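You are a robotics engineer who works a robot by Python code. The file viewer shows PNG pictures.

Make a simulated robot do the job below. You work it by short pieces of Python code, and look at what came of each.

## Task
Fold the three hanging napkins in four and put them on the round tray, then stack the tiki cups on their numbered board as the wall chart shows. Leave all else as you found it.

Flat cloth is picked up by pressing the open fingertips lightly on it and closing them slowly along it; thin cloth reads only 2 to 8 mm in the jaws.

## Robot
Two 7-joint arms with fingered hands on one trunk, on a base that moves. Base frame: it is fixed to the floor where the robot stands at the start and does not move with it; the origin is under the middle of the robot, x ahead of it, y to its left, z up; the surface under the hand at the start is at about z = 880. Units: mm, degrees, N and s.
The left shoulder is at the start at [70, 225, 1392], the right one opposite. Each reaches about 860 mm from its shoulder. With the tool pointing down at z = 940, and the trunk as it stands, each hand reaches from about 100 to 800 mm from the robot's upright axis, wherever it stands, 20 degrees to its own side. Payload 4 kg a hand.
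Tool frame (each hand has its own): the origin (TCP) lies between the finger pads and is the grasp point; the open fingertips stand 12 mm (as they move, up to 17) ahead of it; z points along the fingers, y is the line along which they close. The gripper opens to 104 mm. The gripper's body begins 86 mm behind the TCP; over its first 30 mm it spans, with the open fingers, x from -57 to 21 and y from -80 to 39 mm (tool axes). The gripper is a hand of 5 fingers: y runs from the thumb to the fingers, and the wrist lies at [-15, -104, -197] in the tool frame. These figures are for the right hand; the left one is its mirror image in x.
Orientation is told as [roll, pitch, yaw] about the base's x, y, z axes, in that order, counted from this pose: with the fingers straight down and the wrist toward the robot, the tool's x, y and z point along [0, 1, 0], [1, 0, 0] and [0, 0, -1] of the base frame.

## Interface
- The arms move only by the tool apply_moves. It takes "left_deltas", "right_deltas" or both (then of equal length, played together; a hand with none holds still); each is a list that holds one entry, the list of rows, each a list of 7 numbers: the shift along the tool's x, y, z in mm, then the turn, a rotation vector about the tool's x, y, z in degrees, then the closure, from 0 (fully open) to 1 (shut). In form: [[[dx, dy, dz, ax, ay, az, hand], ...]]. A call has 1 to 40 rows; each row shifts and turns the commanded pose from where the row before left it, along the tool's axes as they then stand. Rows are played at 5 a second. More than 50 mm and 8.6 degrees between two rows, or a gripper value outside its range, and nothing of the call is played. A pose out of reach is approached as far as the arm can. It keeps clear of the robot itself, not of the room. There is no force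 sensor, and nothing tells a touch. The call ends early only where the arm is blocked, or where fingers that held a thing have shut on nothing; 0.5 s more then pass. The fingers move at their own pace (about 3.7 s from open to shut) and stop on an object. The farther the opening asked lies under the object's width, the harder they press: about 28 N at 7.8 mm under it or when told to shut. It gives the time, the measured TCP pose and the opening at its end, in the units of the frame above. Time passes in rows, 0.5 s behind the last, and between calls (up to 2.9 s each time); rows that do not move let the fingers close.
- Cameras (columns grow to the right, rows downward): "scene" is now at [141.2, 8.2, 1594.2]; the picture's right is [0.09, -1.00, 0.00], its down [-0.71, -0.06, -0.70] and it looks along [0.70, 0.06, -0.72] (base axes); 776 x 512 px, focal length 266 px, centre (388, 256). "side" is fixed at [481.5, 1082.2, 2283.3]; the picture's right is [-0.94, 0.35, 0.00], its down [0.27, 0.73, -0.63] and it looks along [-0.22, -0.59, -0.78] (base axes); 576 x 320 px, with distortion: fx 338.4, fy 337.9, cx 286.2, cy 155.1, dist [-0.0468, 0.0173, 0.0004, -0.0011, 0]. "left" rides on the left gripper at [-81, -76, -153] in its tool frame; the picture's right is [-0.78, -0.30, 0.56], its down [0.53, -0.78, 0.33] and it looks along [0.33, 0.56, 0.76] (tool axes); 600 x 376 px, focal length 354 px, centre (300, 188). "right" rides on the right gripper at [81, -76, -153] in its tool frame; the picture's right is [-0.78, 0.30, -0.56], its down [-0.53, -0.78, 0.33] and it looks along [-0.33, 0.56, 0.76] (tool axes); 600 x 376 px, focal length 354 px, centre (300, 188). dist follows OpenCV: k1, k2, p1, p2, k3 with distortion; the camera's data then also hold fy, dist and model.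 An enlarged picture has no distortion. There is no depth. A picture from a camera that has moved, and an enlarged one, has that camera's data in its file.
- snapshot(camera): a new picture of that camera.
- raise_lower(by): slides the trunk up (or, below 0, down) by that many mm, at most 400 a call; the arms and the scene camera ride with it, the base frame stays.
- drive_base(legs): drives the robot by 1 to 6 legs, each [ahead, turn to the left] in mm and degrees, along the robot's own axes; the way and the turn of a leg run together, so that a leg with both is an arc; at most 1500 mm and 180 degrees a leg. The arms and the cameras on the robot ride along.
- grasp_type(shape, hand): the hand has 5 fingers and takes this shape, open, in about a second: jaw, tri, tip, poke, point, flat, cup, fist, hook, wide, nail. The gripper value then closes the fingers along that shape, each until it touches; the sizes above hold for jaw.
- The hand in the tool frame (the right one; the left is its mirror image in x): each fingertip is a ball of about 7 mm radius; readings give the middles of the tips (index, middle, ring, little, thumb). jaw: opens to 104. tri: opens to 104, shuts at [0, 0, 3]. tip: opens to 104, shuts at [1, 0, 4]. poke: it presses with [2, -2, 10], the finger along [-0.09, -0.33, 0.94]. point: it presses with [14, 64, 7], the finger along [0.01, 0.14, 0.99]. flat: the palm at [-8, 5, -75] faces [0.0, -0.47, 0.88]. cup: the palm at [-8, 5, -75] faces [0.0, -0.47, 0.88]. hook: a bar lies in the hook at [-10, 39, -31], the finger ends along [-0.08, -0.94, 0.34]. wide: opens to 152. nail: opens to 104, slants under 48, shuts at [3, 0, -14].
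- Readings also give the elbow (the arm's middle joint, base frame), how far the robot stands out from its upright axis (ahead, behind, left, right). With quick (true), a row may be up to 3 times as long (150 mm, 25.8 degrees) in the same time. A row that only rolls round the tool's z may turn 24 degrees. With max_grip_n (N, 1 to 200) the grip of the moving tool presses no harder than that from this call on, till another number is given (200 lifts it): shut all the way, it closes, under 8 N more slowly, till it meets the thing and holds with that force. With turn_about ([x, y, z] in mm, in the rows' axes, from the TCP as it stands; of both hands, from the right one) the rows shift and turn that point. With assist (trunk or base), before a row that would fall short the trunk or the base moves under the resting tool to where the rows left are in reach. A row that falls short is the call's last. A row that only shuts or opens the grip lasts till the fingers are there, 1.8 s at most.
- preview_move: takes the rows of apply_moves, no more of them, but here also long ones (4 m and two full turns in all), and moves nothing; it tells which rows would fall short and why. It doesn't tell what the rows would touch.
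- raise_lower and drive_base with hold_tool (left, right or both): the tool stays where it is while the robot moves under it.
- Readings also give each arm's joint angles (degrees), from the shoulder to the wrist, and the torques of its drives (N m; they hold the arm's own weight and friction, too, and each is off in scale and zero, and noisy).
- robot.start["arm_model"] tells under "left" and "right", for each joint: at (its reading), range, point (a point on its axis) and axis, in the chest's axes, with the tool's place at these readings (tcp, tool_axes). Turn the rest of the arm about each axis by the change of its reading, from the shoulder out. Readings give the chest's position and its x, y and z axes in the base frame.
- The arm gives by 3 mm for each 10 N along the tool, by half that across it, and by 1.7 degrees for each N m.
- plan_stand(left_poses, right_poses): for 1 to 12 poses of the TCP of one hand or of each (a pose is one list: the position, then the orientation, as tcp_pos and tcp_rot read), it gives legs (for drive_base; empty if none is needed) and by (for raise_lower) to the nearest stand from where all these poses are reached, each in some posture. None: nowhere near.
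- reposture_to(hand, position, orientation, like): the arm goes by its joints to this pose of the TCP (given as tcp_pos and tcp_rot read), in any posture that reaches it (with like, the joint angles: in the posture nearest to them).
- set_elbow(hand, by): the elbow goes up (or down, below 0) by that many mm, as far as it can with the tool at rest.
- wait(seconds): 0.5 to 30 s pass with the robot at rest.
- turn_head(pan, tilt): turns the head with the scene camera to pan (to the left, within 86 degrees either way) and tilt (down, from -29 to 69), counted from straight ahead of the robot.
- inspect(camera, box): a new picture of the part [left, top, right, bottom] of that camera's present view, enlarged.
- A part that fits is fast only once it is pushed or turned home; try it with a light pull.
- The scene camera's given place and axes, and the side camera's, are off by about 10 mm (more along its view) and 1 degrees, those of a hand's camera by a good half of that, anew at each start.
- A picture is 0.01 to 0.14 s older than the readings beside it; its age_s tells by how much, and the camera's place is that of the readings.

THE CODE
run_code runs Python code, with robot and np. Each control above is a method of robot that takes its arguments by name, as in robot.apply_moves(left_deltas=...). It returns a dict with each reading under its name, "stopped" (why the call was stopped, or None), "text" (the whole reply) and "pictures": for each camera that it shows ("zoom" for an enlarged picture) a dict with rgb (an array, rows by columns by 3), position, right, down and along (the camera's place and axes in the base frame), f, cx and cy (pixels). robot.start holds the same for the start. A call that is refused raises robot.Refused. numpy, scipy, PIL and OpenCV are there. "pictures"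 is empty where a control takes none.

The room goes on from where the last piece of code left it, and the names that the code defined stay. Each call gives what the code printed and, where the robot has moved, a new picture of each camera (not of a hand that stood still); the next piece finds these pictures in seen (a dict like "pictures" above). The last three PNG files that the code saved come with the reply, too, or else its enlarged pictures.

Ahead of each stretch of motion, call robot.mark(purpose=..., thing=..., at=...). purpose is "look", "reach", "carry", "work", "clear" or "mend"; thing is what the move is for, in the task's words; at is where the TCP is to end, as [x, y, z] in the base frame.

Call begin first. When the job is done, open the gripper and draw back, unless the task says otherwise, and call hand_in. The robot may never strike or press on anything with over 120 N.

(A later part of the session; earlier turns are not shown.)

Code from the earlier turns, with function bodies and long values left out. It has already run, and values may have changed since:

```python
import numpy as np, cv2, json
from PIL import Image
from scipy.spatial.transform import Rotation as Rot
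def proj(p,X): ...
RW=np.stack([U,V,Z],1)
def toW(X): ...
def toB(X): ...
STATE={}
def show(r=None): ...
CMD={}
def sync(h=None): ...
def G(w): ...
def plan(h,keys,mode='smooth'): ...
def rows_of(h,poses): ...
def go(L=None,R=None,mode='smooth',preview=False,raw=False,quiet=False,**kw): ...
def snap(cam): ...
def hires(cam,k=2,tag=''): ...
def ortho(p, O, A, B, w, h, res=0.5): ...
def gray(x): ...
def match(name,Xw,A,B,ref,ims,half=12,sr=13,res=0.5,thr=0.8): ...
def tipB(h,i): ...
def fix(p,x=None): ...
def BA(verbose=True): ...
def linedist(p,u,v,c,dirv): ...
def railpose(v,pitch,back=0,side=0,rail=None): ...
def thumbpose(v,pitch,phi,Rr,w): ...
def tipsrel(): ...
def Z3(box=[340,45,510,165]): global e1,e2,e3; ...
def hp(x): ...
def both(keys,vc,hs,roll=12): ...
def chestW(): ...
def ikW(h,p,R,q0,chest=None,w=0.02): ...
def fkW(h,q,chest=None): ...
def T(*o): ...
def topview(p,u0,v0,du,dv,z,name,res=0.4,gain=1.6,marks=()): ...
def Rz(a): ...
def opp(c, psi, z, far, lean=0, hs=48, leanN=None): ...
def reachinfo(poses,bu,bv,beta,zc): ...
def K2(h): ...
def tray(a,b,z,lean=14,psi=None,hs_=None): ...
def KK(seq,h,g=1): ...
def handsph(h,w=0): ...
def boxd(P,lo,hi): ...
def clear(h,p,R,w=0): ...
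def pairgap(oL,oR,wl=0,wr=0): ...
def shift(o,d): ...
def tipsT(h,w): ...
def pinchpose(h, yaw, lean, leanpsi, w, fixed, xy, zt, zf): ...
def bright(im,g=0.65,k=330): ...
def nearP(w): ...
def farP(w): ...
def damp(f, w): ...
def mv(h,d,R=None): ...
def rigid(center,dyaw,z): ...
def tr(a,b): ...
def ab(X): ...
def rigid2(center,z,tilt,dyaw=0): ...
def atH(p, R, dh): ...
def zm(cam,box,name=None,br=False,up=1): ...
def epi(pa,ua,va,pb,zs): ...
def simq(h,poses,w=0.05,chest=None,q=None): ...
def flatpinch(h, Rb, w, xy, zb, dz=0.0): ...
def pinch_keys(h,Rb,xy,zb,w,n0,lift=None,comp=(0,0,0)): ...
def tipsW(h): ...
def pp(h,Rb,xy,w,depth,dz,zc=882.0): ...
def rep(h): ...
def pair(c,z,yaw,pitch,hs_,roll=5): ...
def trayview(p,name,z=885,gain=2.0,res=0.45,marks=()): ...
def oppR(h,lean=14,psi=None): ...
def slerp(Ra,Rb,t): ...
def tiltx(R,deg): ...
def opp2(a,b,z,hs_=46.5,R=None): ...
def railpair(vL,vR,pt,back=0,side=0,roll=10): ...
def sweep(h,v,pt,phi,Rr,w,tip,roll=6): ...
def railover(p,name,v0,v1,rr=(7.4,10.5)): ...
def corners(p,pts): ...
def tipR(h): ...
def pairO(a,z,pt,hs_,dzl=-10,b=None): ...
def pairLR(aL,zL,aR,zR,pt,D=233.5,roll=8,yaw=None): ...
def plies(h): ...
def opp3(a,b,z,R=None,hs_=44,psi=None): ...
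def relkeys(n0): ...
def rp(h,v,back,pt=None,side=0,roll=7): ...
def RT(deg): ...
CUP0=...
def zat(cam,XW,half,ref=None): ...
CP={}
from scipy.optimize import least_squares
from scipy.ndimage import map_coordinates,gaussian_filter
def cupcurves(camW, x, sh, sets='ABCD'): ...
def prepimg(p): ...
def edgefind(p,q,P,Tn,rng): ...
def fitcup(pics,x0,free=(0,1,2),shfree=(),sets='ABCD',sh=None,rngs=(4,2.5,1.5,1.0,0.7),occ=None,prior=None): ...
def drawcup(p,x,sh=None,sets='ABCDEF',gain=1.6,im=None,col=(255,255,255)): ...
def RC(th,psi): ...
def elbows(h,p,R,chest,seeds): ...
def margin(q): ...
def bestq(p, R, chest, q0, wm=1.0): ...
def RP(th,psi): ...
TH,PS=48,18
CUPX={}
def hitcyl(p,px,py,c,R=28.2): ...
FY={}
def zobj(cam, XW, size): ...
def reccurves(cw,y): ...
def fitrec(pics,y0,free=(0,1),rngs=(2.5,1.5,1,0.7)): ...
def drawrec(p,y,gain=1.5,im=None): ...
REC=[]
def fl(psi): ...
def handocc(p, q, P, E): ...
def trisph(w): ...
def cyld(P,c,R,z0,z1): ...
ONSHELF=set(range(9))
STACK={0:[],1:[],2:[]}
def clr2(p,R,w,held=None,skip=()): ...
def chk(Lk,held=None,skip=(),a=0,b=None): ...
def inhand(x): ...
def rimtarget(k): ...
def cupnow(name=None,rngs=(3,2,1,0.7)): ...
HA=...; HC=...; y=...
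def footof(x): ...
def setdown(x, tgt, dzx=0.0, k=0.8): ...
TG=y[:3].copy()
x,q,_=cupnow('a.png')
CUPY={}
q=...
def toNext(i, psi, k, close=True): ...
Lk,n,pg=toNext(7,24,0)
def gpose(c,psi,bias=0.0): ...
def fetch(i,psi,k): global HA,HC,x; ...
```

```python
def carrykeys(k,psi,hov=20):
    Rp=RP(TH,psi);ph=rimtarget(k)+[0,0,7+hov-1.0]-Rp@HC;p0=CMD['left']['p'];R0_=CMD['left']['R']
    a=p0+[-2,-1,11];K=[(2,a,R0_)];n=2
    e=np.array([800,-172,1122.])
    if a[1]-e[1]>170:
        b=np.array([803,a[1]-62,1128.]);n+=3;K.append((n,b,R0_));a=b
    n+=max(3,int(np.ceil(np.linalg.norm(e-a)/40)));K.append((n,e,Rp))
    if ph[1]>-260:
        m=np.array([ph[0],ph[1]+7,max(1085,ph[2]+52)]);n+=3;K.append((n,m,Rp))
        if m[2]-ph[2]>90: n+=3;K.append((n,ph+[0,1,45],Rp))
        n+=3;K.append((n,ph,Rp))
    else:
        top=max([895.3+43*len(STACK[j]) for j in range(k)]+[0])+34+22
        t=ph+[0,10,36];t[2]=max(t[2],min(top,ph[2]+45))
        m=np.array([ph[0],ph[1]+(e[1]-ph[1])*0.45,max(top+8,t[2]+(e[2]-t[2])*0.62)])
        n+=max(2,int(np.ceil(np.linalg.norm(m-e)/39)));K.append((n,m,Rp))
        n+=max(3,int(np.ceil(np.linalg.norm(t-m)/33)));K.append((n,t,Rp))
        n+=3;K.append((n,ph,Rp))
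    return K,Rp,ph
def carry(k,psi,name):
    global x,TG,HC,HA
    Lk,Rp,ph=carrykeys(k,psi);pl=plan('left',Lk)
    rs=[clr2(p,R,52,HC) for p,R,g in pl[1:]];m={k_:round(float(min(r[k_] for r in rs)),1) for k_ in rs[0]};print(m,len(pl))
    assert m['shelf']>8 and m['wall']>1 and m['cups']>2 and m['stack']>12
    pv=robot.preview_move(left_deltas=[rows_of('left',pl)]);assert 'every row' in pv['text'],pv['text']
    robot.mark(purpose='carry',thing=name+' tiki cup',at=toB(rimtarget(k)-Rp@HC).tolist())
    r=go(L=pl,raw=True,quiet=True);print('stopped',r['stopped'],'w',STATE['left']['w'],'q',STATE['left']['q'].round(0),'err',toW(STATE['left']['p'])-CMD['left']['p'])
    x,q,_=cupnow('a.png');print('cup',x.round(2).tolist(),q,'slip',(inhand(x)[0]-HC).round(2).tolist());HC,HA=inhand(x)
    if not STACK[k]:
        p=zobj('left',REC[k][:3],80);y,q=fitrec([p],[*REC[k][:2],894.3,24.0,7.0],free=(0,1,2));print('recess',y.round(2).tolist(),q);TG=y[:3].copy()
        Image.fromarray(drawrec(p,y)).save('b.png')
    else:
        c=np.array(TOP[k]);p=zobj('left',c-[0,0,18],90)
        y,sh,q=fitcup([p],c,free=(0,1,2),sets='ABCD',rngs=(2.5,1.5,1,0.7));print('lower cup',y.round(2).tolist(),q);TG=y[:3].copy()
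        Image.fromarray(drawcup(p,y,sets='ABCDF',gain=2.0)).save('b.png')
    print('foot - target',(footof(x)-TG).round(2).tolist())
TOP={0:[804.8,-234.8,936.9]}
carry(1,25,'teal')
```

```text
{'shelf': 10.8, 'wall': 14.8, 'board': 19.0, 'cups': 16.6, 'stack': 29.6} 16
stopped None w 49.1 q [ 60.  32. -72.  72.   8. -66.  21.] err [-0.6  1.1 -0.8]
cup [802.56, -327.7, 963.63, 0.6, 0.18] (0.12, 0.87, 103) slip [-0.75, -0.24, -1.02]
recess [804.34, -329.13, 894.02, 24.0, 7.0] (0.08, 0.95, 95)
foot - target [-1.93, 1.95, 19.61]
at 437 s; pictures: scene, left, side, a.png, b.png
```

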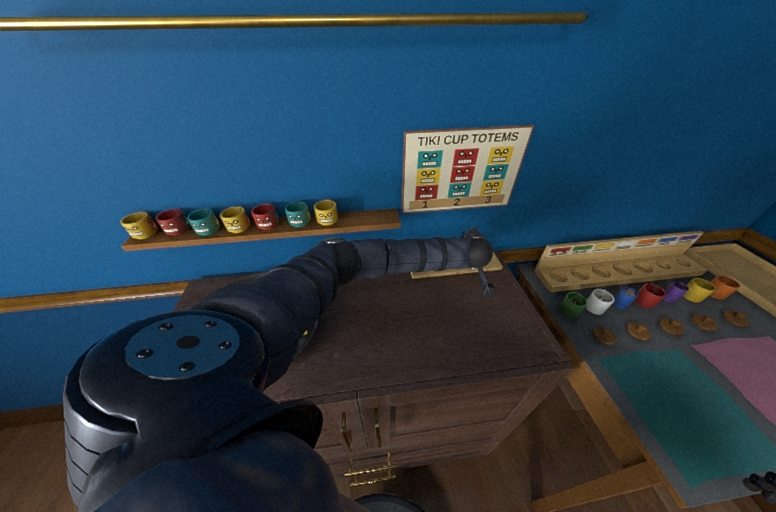

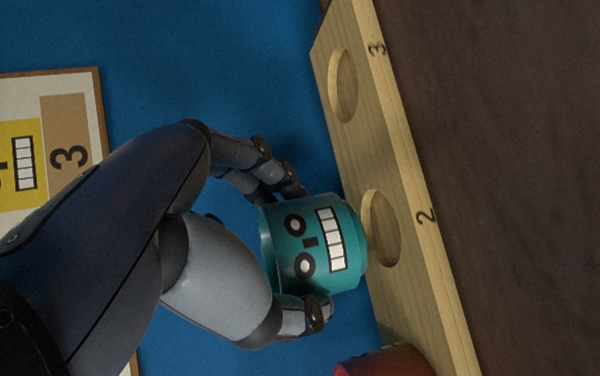

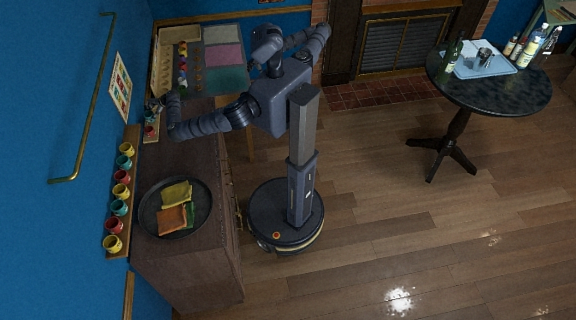

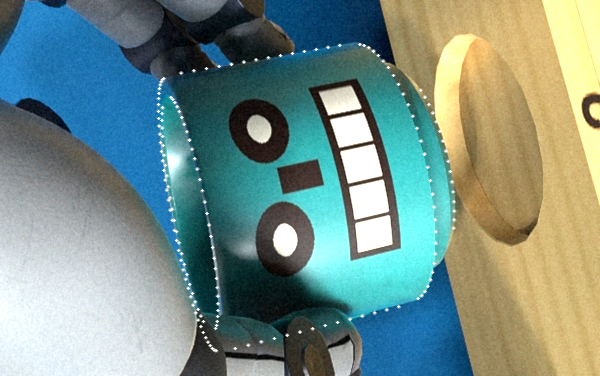

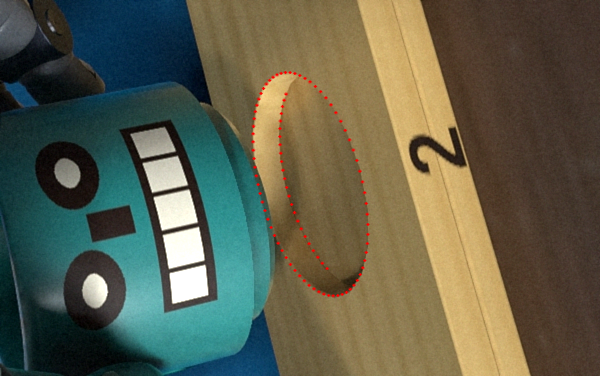

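```python
HCS=[np.array([13.7,1.1,-9.5]),np.array([13.91,1.24,-8.47])]
VD=np.array([94.,77,144]);VD/=np.linalg.norm(VD)   # line of sight to the cup, tool frame
def place(k,name):
    global x,HC
    s=STATE['left'];Rw_=RW.T@s['R']
    dd=0.5*float((np.mean(HCS,0)-HC)@VD);xx=x.copy();xx[:3]+=Rw_@VD*dd;HCS.append(HC.copy());HC=HC+VD*dd
    Lk=setdown(xx,TG,0.3,k=0.35)
    r=go(L=Lk,quiet=True);e=toW(STATE['left']['p'])-CMD['left']['p'];print('stopped',r['stopped'],'err',e,'w',STATE['left']['w'])
    s=STATE['left'];Rw_=RW.T@s['R'];c=toW(s['p'])+Rw_@HC
    p=zobj('left',c-[0,0,32],100)
    x,sh,q=fitcup([p],[*c,0,0],free=(0,1,2,3,4),sets='ABCD',occ=handocc,rngs=(3,2,1,0.7))
    print('cup',x.round(2).tolist(),q,'slip',(inhand(x)[0]-HC).round(2).tolist(),'foot-target',(footof(x)-TG).round(2).tolist())
    Image.fromarray(drawcup(p,x,sets='ABCD',gain=2.2)).save('a.png')
    ok=(footof(x)-TG)[2]<-5.5 and max(abs(x[3]),abs(x[4]))<2.5
    if ok: STACK[k].append(name);TOP[k]=x[:3].copy()
    print('seated',ok);return ok
place(1,'teal')
```

```text
shift [1.55, -1.95, -26.55]
stopped None err [0.5 1.2 1.1] w 49.4
cup [804.8, -328.29, 938.09, -0.7, -1.68] (0.11, 0.82, 91) slip [-0.86, -0.63, 0.67] foot-target [1.92, 0.22, -5.9]
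seated True
at 439 s; pictures: scene, left, side, a.png
```

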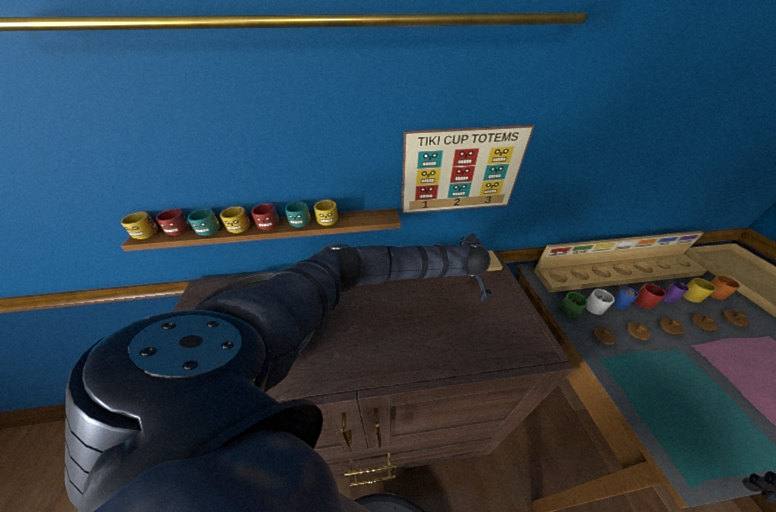

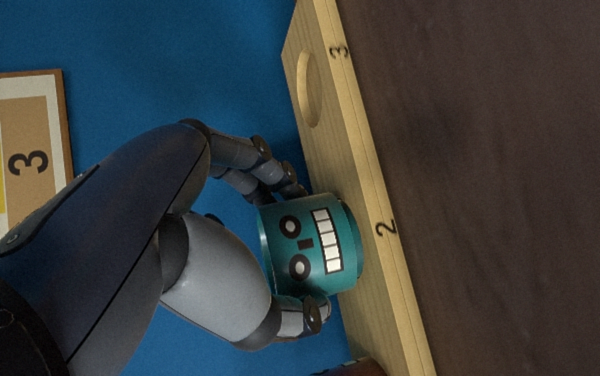

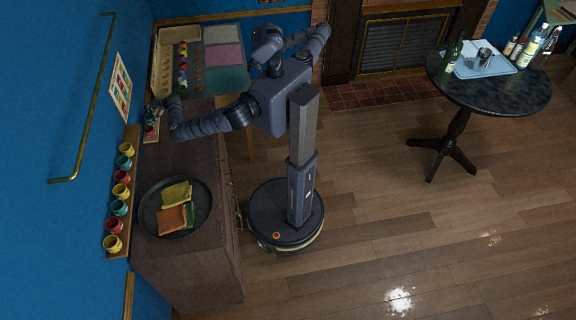

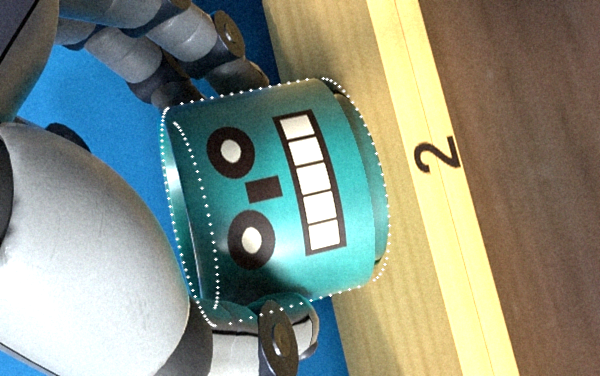

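```python
STACK[1]=[]
p=zobj('left',[804,-329,915],75)
res_=[]
for tv in (0,4,8,12,16):
    for tu in (-4,0,4):
        for dz in (0,2.5):
            ax=Rot.from_rotvec(np.radians([tu,tv,0])).as_matrix()[:,2]
            c=np.array([804,-328.5,922+dz])+18*ax
            xx,sh,q=fitcup([p],[*c,tu,tv],free=(0,1,2,3,4),sets='ABCD',occ=handocc,rngs=(2,1,0.7));res_.append((q[1]*q[2],xx,q))
res_.sort(key=lambda t:-t[0])
for s_,xx,q in res_[:4]: print(xx.round(2).tolist(),q,(footof(xx)-TG).round(2).tolist())
Image.fromarray(np.clip(p['rgb'].astype(float)*2.2,0,255).astype(np.uint8)).resize((1200,752),Image.BICUBIC).save('a.png')
Image.fromarray(drawcup(p,res_[0][1],sets='ABCD',gain=2.2,im=drawrec(p,[*TG,24,7],gain=2.2))).resize((1200,752),Image.BICUBIC).save('b.png')
pD=zobj('side',[804,-329,915],200);Image.fromarray(bright(pD['rgb'])).save('c.png');rep('left')
```

```text
[807.94, -328.63, 939.82, -0.1, 4.02] (0.05, 0.93, 88) [0.09, 0.42, -4.07]
[807.96, -328.64, 939.81, -0.06, 4.04] (0.05, 0.92, 87) [0.1, 0.44, -4.09]
[807.88, -328.64, 939.85, -0.07, 4.0] (0.06, 0.92, 87) [0.06, 0.43, -4.05]
[806.87, -328.6, 940.44, -0.05, 2.79] (0.09, 0.93, 86) [0.09, 0.48, -3.52]
left w 49.4 ez 1.1 erot(tool) [-0.1  0.1  0.2] tips [[-8.7, 32.1, 4.0], [9.2, 33.4, 3.7], [24.1, -4.1, -65.7], [1.0, -31.7, 2.8]] zW [906.9 920.4 977.9 915. ]
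at 439 s; pictures: a.png, b.png, c.png
```

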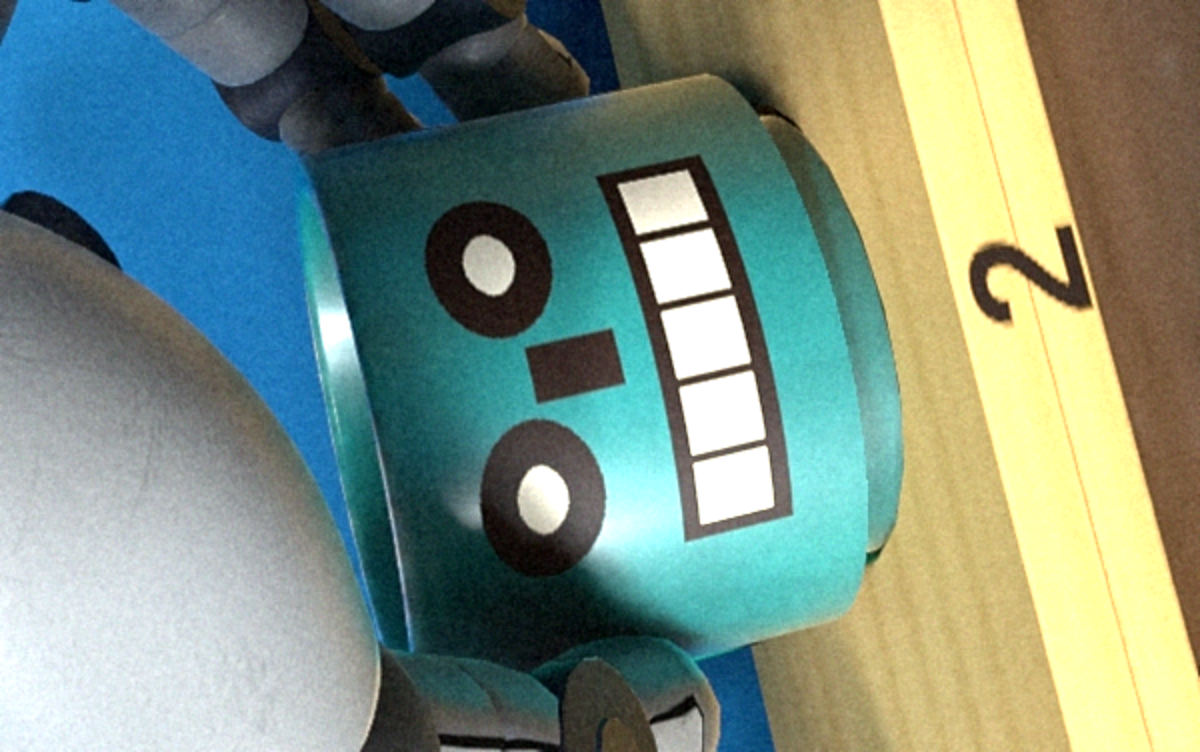

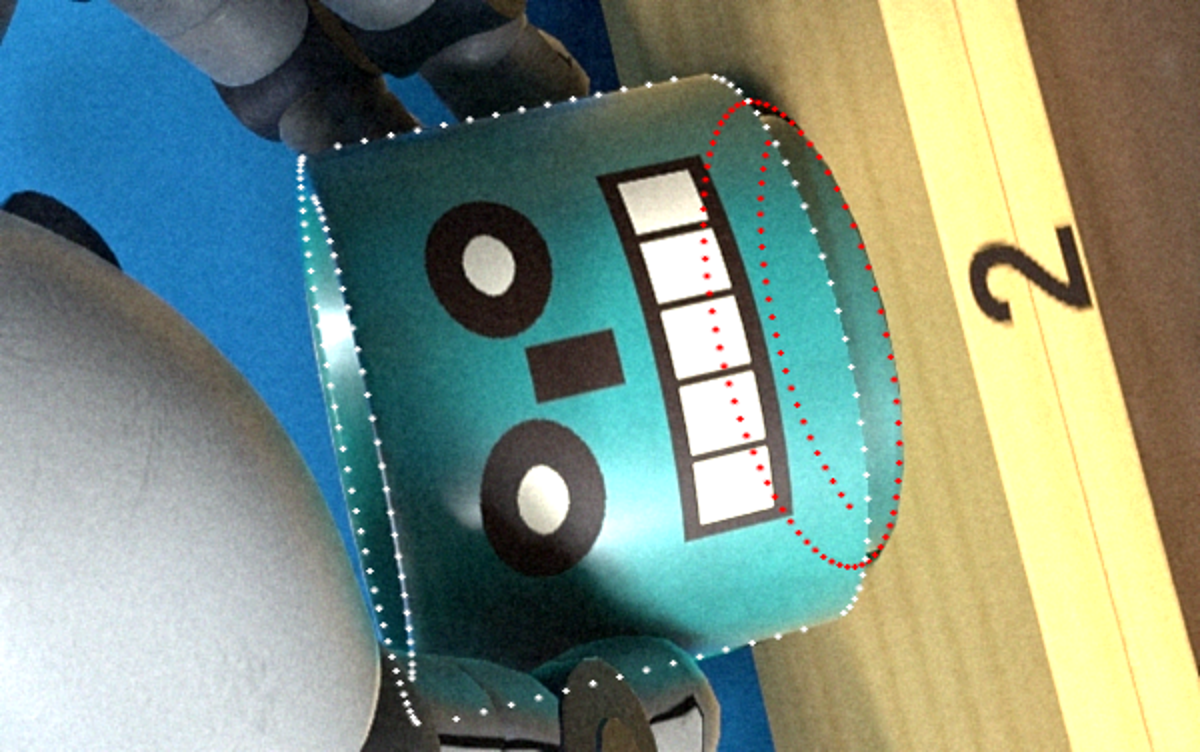

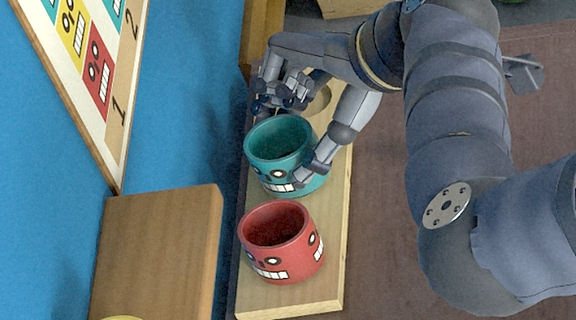

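```python
def letgo(k,name):
    p0=CMD['left']['p'];R0_=CMD['left']['R'];f0=R0_[:,2]*[1,1,0];f0/=np.linalg.norm(f0)
    a=p0-46*f0+[0,0,36]
    robot.mark(purpose='clear',thing=name+' tiki cup',at=toB(a).tolist())
    r=go(L=[(2,p0,R0_,G(66)),(3,p0,R0_,G(69)),(6,a,R0_,G(69))],quiet=True);print('stopped',r['stopped'],STATE['left']['w'])
    c=np.array([TG[0],TG[1],TG[2]+43]);p=zobj('left',c-[0,0,28],100)
    best=None
    for tv in (0,4,-4):
        xx,sh,q=fitcup([p],[*c,0,tv],free=(0,1,2,3,4),sets='ABCD',occ=handocc,rngs=(3,2,1,0.7))
        if best is None or q[1]*q[2]>best[1][1]*best[1][2]: best=(xx,q)
    xx,q=best;print('cup',xx.round(2).tolist(),q,'foot-target',(footof(xx)-TG).round(2).tolist())
    Image.fromarray(drawcup(p,xx,sets='ABCD',gain=2.2)).save('a.png');return xx
xx=letgo(1,'teal')
```

```text
stopped None 68.1
cup [807.22, -328.13, 935.5, 0.07, 1.35] (0.06, 0.89, 113) foot-target [1.7, 1.06, -8.51]
at 441 s; pictures: scene, left, side, a.png
```

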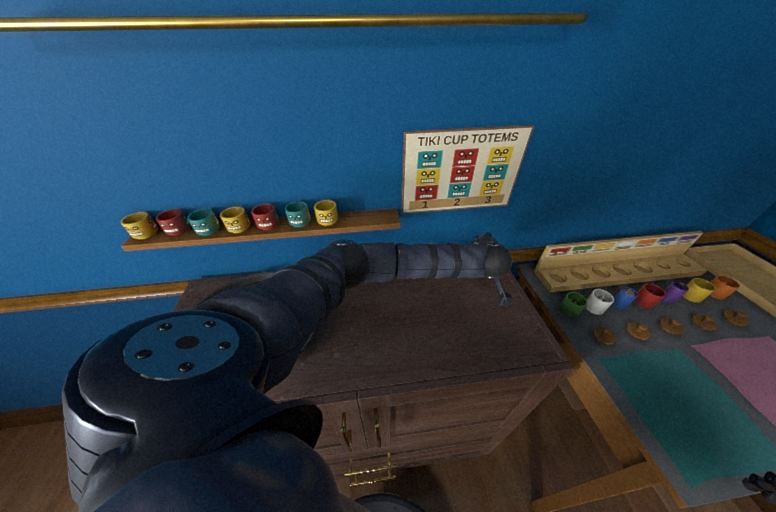

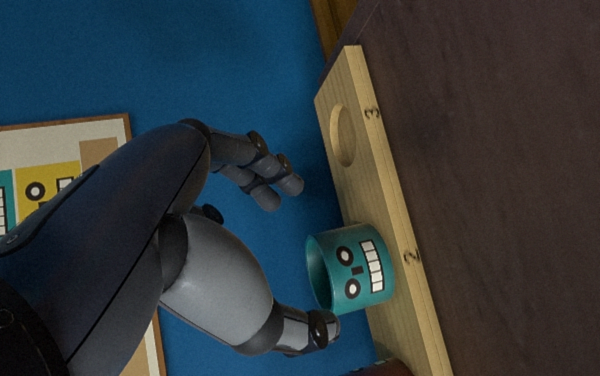

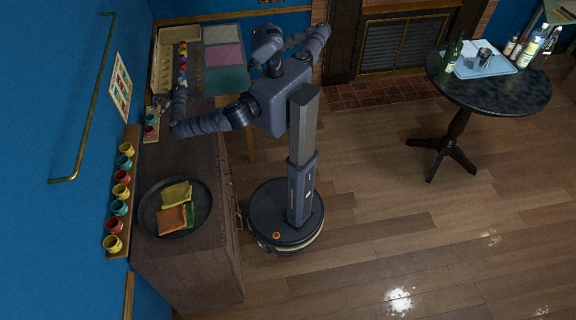

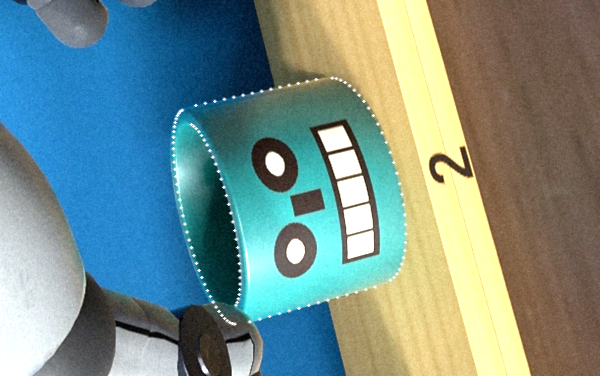

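```python
STACK[1]=['teal'];TOP[1]=np.array([805.,-328.8,937.2])
from scipy.ndimage import shift as ndshift
RES=0.1;SS=np.arange(-22,22,RES);ZZ=np.arange(-4,-41,-RES)
def surf(x6,s,z,R=28.2):
    # x6: rim centre, two tilts, yaw of the face (0 = toward the robot); s along the wall of the cup to the viewer's right
    Rm=Rot.from_rotvec(np.radians([x6[3],x6[4],0])).as_matrix();t=np.pi+np.radians(x6[5])+s/R
    return np.array(x6[:3])+np.stack([R*np.cos(t),R*np.sin(t),z],-1)@Rm.T
def unwrap(p,x6):
    s,z=np.meshgrid(SS,ZZ);uv=proj(fix(p),toB(surf(x6,s,z).reshape(-1,3))).reshape(s.shape+(2,)).astype(np.float32)-0.5
    return cv2.remap(p['rgb'],uv[...,0],uv[...,1],cv2.INTER_CUBIC)
U=[]
for i in range(2,9):
    xx,_,q=fitcup([CP[i][0]],CUPX[i],free=(0,1,2),rngs=(2,1,0.7));U.append(unwrap(CP[i][0],[*xx,FY[i]]))
Image.fromarray(np.clip(np.vstack([np.hstack(U[:3]),np.hstack(U[4:7])]).astype(float)*1.6,0,255).astype(np.uint8)).save('a.png')
def blobs(u):
    g=u.astype(float).min(2);g=gaussian_filter(g,1.5);th=(np.percentile(g,97)+np.percentile(g,20))/2
    n,lab,st,cen=cv2.connectedComponentsWithStats((g>th).astype(np.uint8));o=[(SS[0]+c[0]*RES,ZZ[0]-c[1]*RES,s[4]*RES*RES) for c,s in zip(cen[1:],st[1:]) if s[4]>600]
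    return np.array(sorted(o,key=lambda t:(t[1]<-22,t[0])))
for u in U: print(blobs(u)[:,:2].round(2).tolist())
```

```text
[[-10.96, -13.02], [10.3, -12.94], [-13.84, -29.97], [-7.12, -29.93], [-0.39, -29.91], [6.27, -29.89], [12.98, -29.88]]
[[-10.82, -13.04], [10.39, -12.98], [-13.71, -29.99], [-7.0, -29.96], [-0.29, -29.93], [6.37, -29.92], [13.08, -29.91]]
[[-10.52, -13.04], [10.67, -12.99], [-13.36, -29.98], [-6.71, -29.95], [0.02, -29.93], [6.68, -29.96], [13.32, -29.94]]
[[-10.49, -13.01], [10.74, -12.94], [-13.34, -29.96], [-6.69, -29.94], [0.06, -29.9], [6.74, -29.89], [13.41, -29.94]]
[[-10.69, -12.99], [10.53, -13.0], [-13.52, -29.94], [-6.87, -29.93], [-0.14, -29.91], [6.52, -29.93], [13.21, -29.95]]
[[-8.47, -12.95], [12.71, -12.96], [-11.32, -29.89], [-4.65, -29.9], [2.05, -29.89], [8.69, -29.91], [15.36, -29.93]]
[[-7.72, -13.02], [13.48, -13.01], [-10.55, -29.95], [-3.9, -29.94], [2.8, -29.94], [9.51, -29.95], [16.21, -30.0]]
at 441 s; pictures: a.png
```

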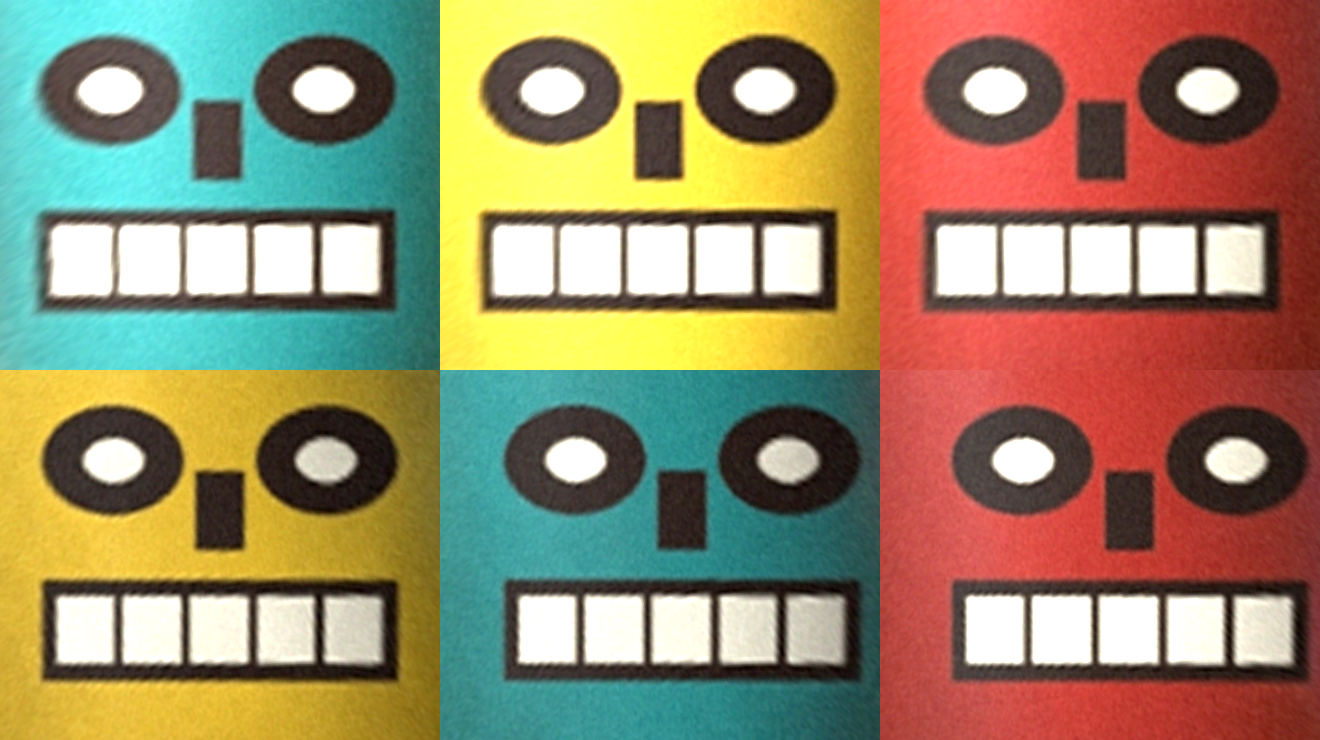

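```python
B_=np.array([blobs(u)[:,:2] for u in U]);off=B_[:,:,0].mean(1);B_[:,:,0]-=off[:,None];TPL=B_.mean(0);print(TPL.round(3).tolist())
for i,o_ in zip(range(2,9),off): FY[i]+=np.degrees(o_/28.2)
def blobs2(u):
    g=gaussian_filter(u.astype(float).min(2),1.2);lo=np.percentile(g,15);hi=np.percentile(g,93)
    n,lab,st,cen=cv2.connectedComponentsWithStats((g>lo+0.55*(hi-lo)).astype(np.uint8));o=[]
    for j in range(1,n):
        if not 1200<st[j,4]<5500 or st[j,2]>80 or st[j,3]>90: continue
        m=cv2.dilate((lab==j).astype(np.uint8),np.ones((7,7),np.uint8))>0;core=cv2.erode((lab==j).astype(np.uint8),np.ones((9,9),np.uint8))>0
        yy,xx_=np.nonzero(core);A_=np.c_[np.ones(len(yy)),xx_,yy];co=np.linalg.lstsq(A_,g[core],rcond=None)[0]
        ring=(cv2.dilate((lab==j).astype(np.uint8),np.ones((13,13),np.uint8))>0)&~m;dk=np.percentile(g[ring],30)
        yy,xx_=np.nonzero(m);w_=np.clip(((g[m]-dk)/(co[0]+co[1]*xx_+co[2]*yy-dk)-0.35)/0.3,0,1)
        o.append((SS[0]+(xx_*w_).sum()/w_.sum()*RES,ZZ[0]-(yy*w_).sum()/w_.sum()*RES))
    return np.array(o).reshape(-1,2)
def fitface(p,x6,free=(0,1,2,3,4,5),it=4):
    x6=np.array(x6,float);q=fix(p);free=list(free)
    for n_ in range(it):
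        b=blobs2(unwrap(p,x6))
        if len(b)<3: return x6,('few',len(b))
        best=None
        for j in range(len(b)):
            for t in TPL:
                sft=b[j]-t
                if abs(sft[0])>8 or abs(sft[1])>6: continue
                D=np.linalg.norm(b[:,None]-(TPL+sft)[None],axis=2);sc=np.maximum(0,1.5-D.min(1)).sum()
                if best is None or sc>best[0]: best=(sc,D.argmin(1),D.min(1)<1.5)
        _,ix,ok=best;b=b[ok];t=TPL[ix[ok]];uv=proj(q,toB(surf(x6,b[:,0],b[:,1])));mm=np.linalg.norm(toW(q['position'])-x6[:3])/q['f']
        def res(v):
            y=x6.copy();y[free]=v;return np.r_[((proj(q,toB(surf(y,t[:,0],t[:,1])))-uv)*mm).ravel(),0.003*y[3:5]]
        s=least_squares(res,x6[free],loss='soft_l1',f_scale=0.04);x6[free]=s.x
    return x6,(len(b),round(float(np.sqrt((s.fun[:-2]**2).mean())),3))
B2=np.array([sorted(blobs2(u).tolist(),key=lambda t:(t[1]<-22,t[0])) for u in U]);B2[:,:,0]-=B2[:,:,0].mean(1)[:,None];print(B2.std(0).round(3).tolist());TPL=B2.mean(0)
for t in range(3):
    p=zobj('left',[805,-329,915],70);print(*[(a.round(2).tolist() if hasattr(a,'round') else a) for a in fitface(p,[805,-328.8,937,0,0,3])],*[(a.round(2).tolist() if hasattr(a,'round') else a) for a in fitface(p,[805,-328.8,937,0,0,3],free=(0,1,2,5))])
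p3=zobj('left',REC[2][:3],80);y,q=fitrec([p3],[*REC[2][:2],894.3,24.0,7.0],free=(0,1,2));print('recess 3',y.round(2).tolist(),q)
```

```text
[[-10.544, -13.011], [10.668, -12.974], [-13.4, -29.954], [-6.727, -29.936], [-0.005, -29.917], [6.662, -29.921], [13.346, -29.936]]
[[0.017, 0.028], [0.012, 0.026], [0.027, 0.03], [0.006, 0.019], [0.011, 0.018], [0.008, 0.03], [0.017, 0.033]]
[805.33, -328.18, 936.47, 0.03, -0.01, -1.26] (7, 0.007) [805.32, -328.2, 936.48, 0.0, 0.0, -1.33] (7, 0.008)
[805.32, -328.18, 936.48, 0.03, -0.01, -1.25] (7, 0.008) [805.31, -328.2, 936.48, 0.0, 0.0, -1.33] (7, 0.009)
[805.35, -328.18, 936.45, 0.03, 0.03, -1.27] (7, 0.006) [805.31, -328.2, 936.48, 0.0, 0.0, -1.33] (7, 0.007)
recess 3 [804.14, -423.17, 894.28, 24.0, 7.0] (0.07, 0.93, 96)
at 441 s; pictures: 878_zoom.png, 880_zoom.png, 882_zoom.png
```

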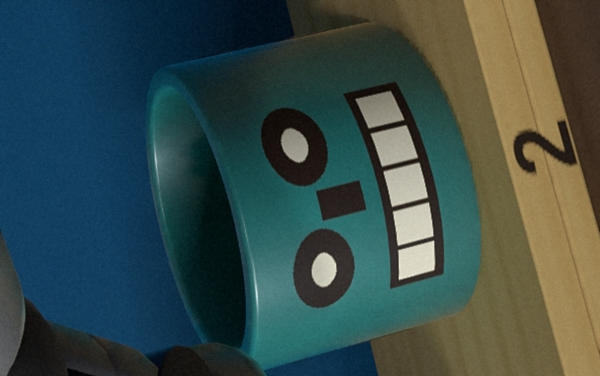

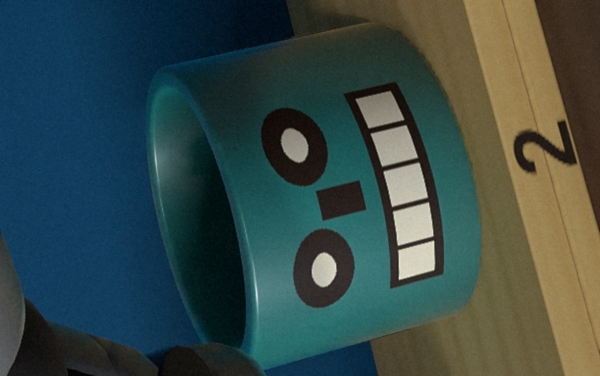

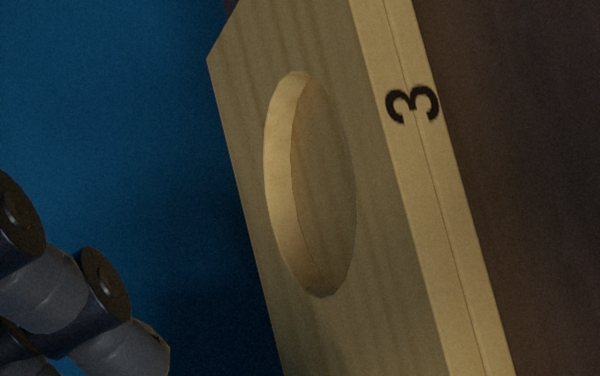

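```python
TOP[1]=np.array([805.3,-328.2,936.5]);FYS={0:2.0,1:-1.3}
def r2(a): return np.round(a,2).tolist()
def facenow(c,yaw,tilt=(0,0),name=None,free=(0,1,2,3,4,5)):
    p=zobj('left',np.array(c[:3])-[14,0,25],72);x6,q=fitface(p,[*c[:3],*tilt,yaw],free=free)
    if name: Image.fromarray(drawcup(p,x6[:5],sets='ABCD',gain=2.2)).save(name)
    return x6,q
def toNext(i,psi,release):
    p0=CMD['left']['p'];R0_=CMD['left']['R'];f0=R0_[:,2]*[1,1,0];f0/=np.linalg.norm(f0)
    pg,Rg=gpose(CUPX[i],psi);f,l=fl(psi)
    if release: a=p0-44*f0+[0,0,35];K=[(2,p0,R0_,G(66)),(3,p0,R0_,G(69)),(6,a,R0_,G(69))];n=6
    else: a=p0;K=[];n=0
    c=pg-60*f+[0,0,36];L_=c[1]-a[1]
    b=np.array([738,a[1]+min(L_*0.42,150),max(a[2]+(c[2]-a[2])*0.72,a[2]+20)])
    n+=max(3,int(np.ceil(np.linalg.norm(b-a)/33)));K.append((n,b,slerp(R0_,Rg,0.4),G(67)))
    n+=max(3,int(np.ceil(np.linalg.norm(c-b)/35)));K.append((n,c,Rg,G(65)))
    K+=[(n+3,pg-16*f+[0,0,11],Rg,G(65)),(n+5,pg,Rg,G(65))];n+=5
    K+=[(n+1,pg,Rg,G(65)),(n+3,pg,Rg,G(52)),(n+5,pg,Rg,G(46))]
    return K,n,pg
def fetch(i,psi,release=True,close=True):
    global HC,HA,x,HY
    Lk,n,pg=toNext(i,psi,release);pl=plan('left',Lk)
    if not close: pl=pl[:n]
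    rs=[clr2(p,R,104*(1-g)+1.5) for p,R,g in pl[3:n]];m={k_:round(float(min(r[k_] for r in rs)),1) for k_ in rs[0]};print(m,len(pl))
    assert m['shelf']>10 and m['wall']>1 and m['cups']>0.5 and m['stack']>1.5
    pv=robot.preview_move(left_deltas=[rows_of('left',pl)]);assert 'every row' in pv['text'],pv['text']
    robot.mark(purpose='reach',thing=CUP0[i][0]+' tiki cup',at=toB(pg).tolist())
    r=go(L=pl,raw=True,quiet=True,max_grip_n=12);print('stopped',r['stopped'],'w',STATE['left']['w'],'q',STATE['left']['q'].round(0),'err',toW(STATE['left']['p'])-CMD['left']['p'])
    x,q=facenow(CUPX[i],FY[i],name='a.png')
    HC,HA=inhand(x);HY=x[5]-psi;print('cup',r2(x),q,'in hand',r2(HC),'tips',STATE['left']['tips'][[0,1,4]].tolist());ONSHELF.discard(i)
    pS=zobj('scene',[804,-330,950],230);Image.fromarray(bright(pS['rgb'])).save('b.png')
    for k in STACK:
        for j in range(len(STACK[k])):
            c=np.array([*TOP[k][:2],937.5+43*j]);p=zobj('scene',c-[10,0,25],90);x6,q=fitface(p,[*c,0,0,0]);print(' stack',k+1,j,r2(x6),q)
fetch(6,25,release=False)
```

```text
{'shelf': 16.8, 'wall': 7.5, 'board': 121.9, 'cups': 3.6, 'stack': 80.7} 24
stopped None w 50.2 q [ 56. 104. -68. 119.  35. -46.  14.] err [0.  0.9 0.9]
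cup [832.88, 46.27, 1120.68, 0.11, -0.54, 0.05] (7, 0.008) in hand [12.96, 1.24, -8.75] tips [[-8.0, 34.0, 3.8], [9.0, 33.8, 3.5], [-0.4, -32.6, 3.0]]
 stack 1 0 [807.15, -235.65, 934.78, 0.09, 0.18, 2.64] (7, 0.016)
 stack 2 0 [807.12, -329.57, 935.14, 0.06, 0.16, -1.33] (7, 0.023)
at 447 s; pictures: scene, left, side, a.png, b.png
```

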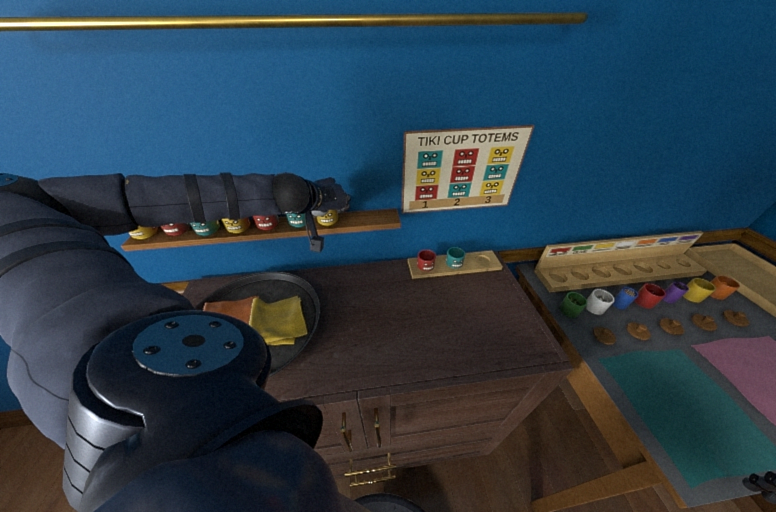

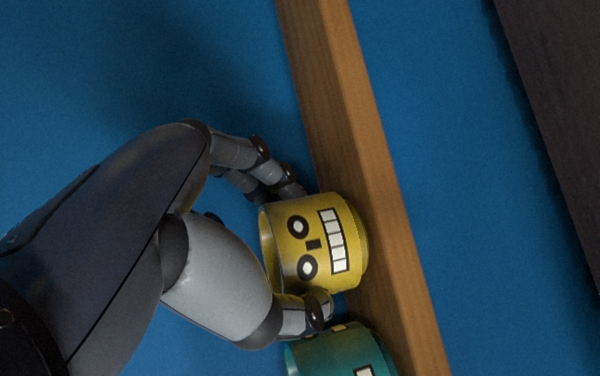

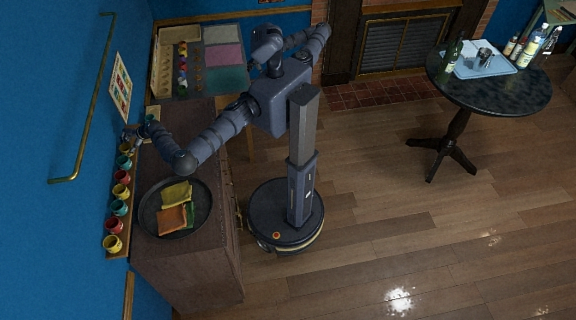

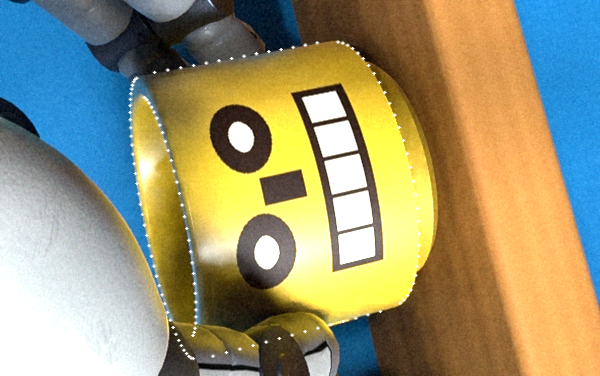

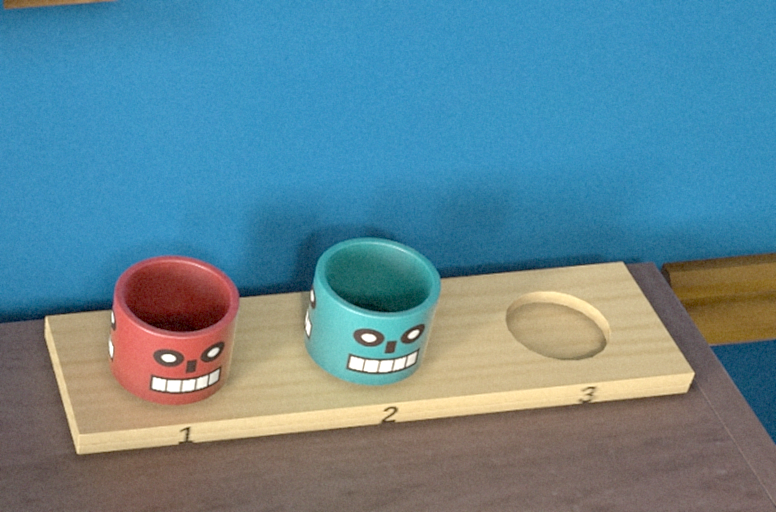

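```python
def cupocc(xc,cw,P):
    # 1 where the point is not hidden by the held cup
    t=np.linspace(0.6,1,60)[None,:,None];Q=cw+(P[:,None,:]-cw)*t;dr=np.linalg.norm(Q[...,:2]-xc[:2],axis=2);dz=Q[...,2]-xc[2]
    return 1.0-(((dr<29.5)&(dz<1)&(dz>-44.5))|((dr<24)&(dz<0)&(dz>-51.5))).any(1)
def fitrec2(p,y0,xc,free=(0,1,2),rngs=(2.5,1.5,1,0.7)):
    y=np.array(y0,float);q=fix(p);free=list(free);cw=toW(q['position']);mm=np.linalg.norm(cw-y[:3])/q['f']
    for rg_ in rngs:
        o=[]
        for P,Tn in reccurves(cw,y):
            E,n,w=edgefind(p,q,P,Tn,max(3,rg_/mm));o.append((E,n,np.clip(w*2,0,1)*cupocc(xc,cw,P)))
        def res(v):
            yy=y.copy();yy[free]=v
            return np.concatenate([((proj(q,toB(P))-E)*n).sum(1)*w*mm for (P,Tn),(E,n,w) in zip(reccurves(cw,yy),o)])
        s=least_squares(res,y[free],loss='cauchy',f_scale=max(0.2,rg_*0.25));y[free]=s.x
    r=np.abs(res(s.x));r=r[r>0];return y,(round(float(np.median(r)),2),round(float((r<0.3).mean()),2),len(r))
def rimtarget(k):
    return np.array([*TOP[k][:2],TOP[k][2]+43]) if STACK[k] else np.array([804.2,-423.6,893.8+43])
def carrykeys(k,psi,hov=9):
    Rp=RP(TH,psi);ph=rimtarget(k)+[0.2,-1.0,7+hov+1.0]-Rp@HC;p0=CMD['left']['p'];R0_=CMD['left']['R']
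    a=p0+[-2,-1,11];K=[(2,a,R0_)];n=2
    e=np.array([800,-172,1122.])
    if a[1]-e[1]>170:
        b=np.array([803,a[1]-62,1128.]);n+=3;K.append((n,b,R0_));a=b
    n+=max(3,int(np.ceil(np.linalg.norm(e-a)/38)));K.append((n,e,Rp))
    if ph[1]>-260:
        m=np.array([ph[0],ph[1]+6,max(1085,ph[2]+52)]);n+=3;K.append((n,m,Rp))
        n+=max(2,int(np.ceil((m[2]-ph[2]-20)/28)));K.append((n,ph+[0,0,20],Rp))
    else:
        top=max([894+43*len(STACK[j]) for j in range(k)]+[0])+34+22
        t=ph+[0,9,48]
        m=np.array([ph[0],ph[1]+(e[1]-ph[1])*0.45,max(top+8,t[2]+(e[2]-t[2])*0.62)])
        n+=max(2,int(np.ceil(np.linalg.norm(m-e)/39)));K.append((n,m,Rp))
        n+=max(2,int(np.ceil(np.linalg.norm(t-m)/31)));K.append((n,t,Rp))
        n+=2;K.append((n,ph+[0,0,18],Rp))
    n+=2;K.append((n,ph,Rp))
    return K,Rp,ph
def heldnow(name=None):
    s=STATE['left'];Rw_=RW.T@s['R'];c=toW(s['p'])+Rw_@HC;a=Rw_@HA;z_=Rw_[:,2]
    return facenow(c,HY+np.degrees(np.arctan2(z_[1],z_[0])),(-np.degrees(a[1]),np.degrees(a[0])),name)
def carry(k,psi,name):
    global x,TG,HC,HA
    Lk,Rp,ph=carrykeys(k,psi);pl=plan('left',Lk)
    rs=[clr2(p,R,52,HC) for p,R,g in pl[1:-3]];m={k_:round(float(min(r[k_] for r in rs)),1) for k_ in rs[0]};print(m,len(pl))
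    assert m['shelf']>8 and m['wall']>1 and m['cups']>2 and m['stack']>12
    pv=robot.preview_move(left_deltas=[rows_of('left',pl)]);assert 'every row' in pv['text'],pv['text']
    robot.mark(purpose='carry',thing=name+' tiki cup',at=toB(rimtarget(k)-Rp@HC).tolist())
    r=go(L=pl,raw=True,quiet=True);print('stopped',r['stopped'],'w',STATE['left']['w'],'q',STATE['left']['q'].round(0),'err',toW(STATE['left']['p'])-CMD['left']['p'])
    x,q=heldnow('a.png');print('cup',r2(x),q,'slip',r2(inhand(x)[0]-HC));HC,HA=inhand(x)
    if not STACK[k]:
        p=zobj('left',REC[k][:3],80);y,q=fitrec2(p,[804.2,-423.6,894,24.0,7.0],x);print('recess',r2(y),q);TG=y[:3].copy()
        Image.fromarray(drawrec(p,y)).save('b.png')
    else:
        y,q=facenow(TOP[k],FYS[k],name='b.png');print('lower cup',r2(y),q);TG=y[:3].copy()
    print('foot - target',r2(footof(x)-TG))
carry(2,25,'yellow')
```

```text
{'shelf': 10.3, 'wall': 12.0, 'board': 40.4, 'cups': 13.5, 'stack': 37.0} 23
stopped None w 49.4 q [ 65.  11. -71.  38.   6. -54.  17.] err [-0.6  2.3 -0.9]
cup [803.38, -422.37, 952.55, 0.43, -1.27, -0.07] (6, 0.009) slip [-0.52, -0.15, -0.09]
recess [804.61, -424.03, 893.98, 24.0, 7.0] (0.06, 1.0, 43)
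foot - target [-0.12, 2.03, 8.58]
at 452 s; pictures: scene, left, side, a.png, b.png
```

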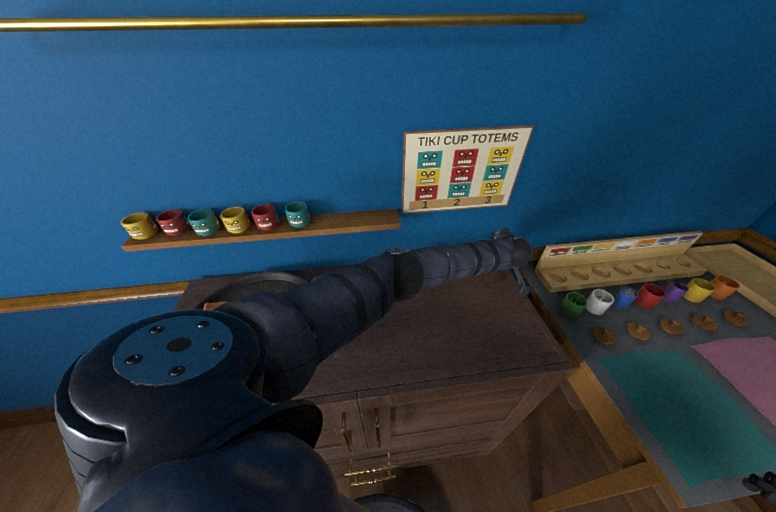

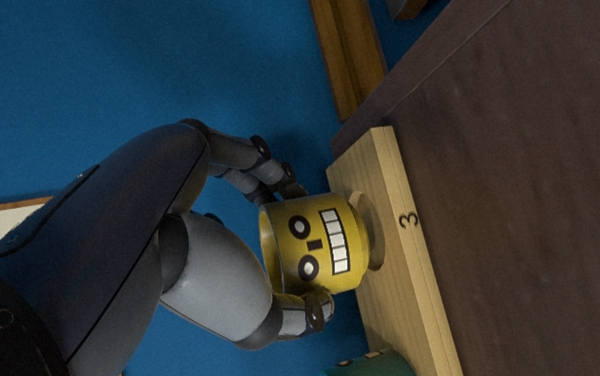

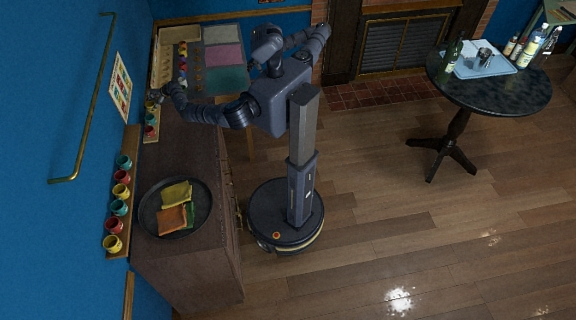

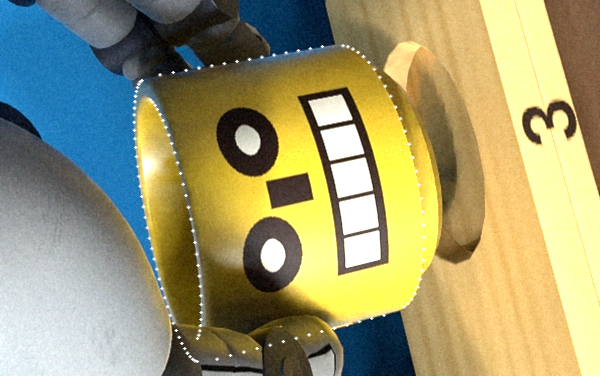

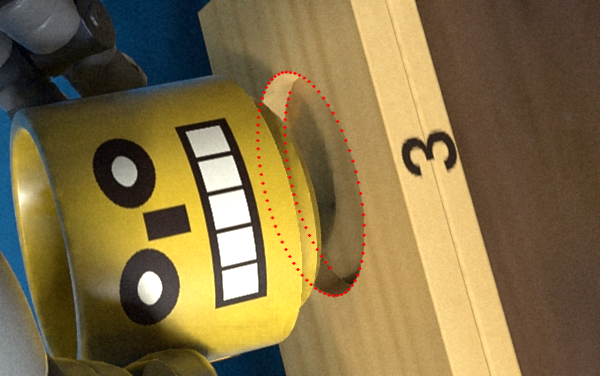

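```python
def place(k,name,force2=False):
    global x,HC,HA,TG
    d=TG-footof(x)
    if force2 or np.linalg.norm(d[:2])>0.8:
        pe=CMD['left']['p']+d+[0,0,2.5]
        r=go(L=[(2,pe)],quiet=True);x,q=heldnow();HC,HA=inhand(x)
        if STACK[k]: y,q2=facenow(TOP[k],FYS[k]);TG=y[:3].copy()
        d=TG-footof(x);print('at the lip: foot-target',r2(-d),q,'err',toW(STATE['left']['p'])-CMD['left']['p'])
        if np.linalg.norm(d[:2])>1.3: print('not centred');return False
    s=CMD['left']['p'];pe=s+d+[0,0,-7+0.4];n=3 if d[2]>-5 else 4
    r=go(L=[(1,np.r_[pe[:2],s[2]+d[2]*0.45]),(n,pe)],mode='lin',quiet=True);e=toW(STATE['left']['p'])-CMD['left']['p'];print('stopped',r['stopped'],'err',e,'w',STATE['left']['w'])
    x,q=heldnow('a.png');print('cup',r2(x),q,'slip',r2(inhand(x)[0]-HC),'foot-target',r2(footof(x)-TG))
    ok=(footof(x)-TG)[2]<-5.3 and max(abs(x[3]),abs(x[4]))<2.5 and q[0]!='few' and q[1]<0.04
    if ok: STACK[k].append(name);TOP[k]=np.r_[footof(x)[:2],TG[2]+42.9];FYS[k]=x[5]
    print('seated',ok);return ok
place(2,'yellow')
```

```text
at the lip: foot-target [-0.21, -0.21, 2.56] (6, 0.011) err [-0.4  2.  -0.9]
stopped None err [-1.1  1.4 -1.1] w 49.1
cup [804.21, -425.14, 937.76, 1.23, -0.6, -0.51] (6, 0.01) slip [0.69, 0.43, -0.02] foot-target [0.12, -0.04, -6.21]
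seated True
at 454 s; pictures: scene, left, side, a.png
```

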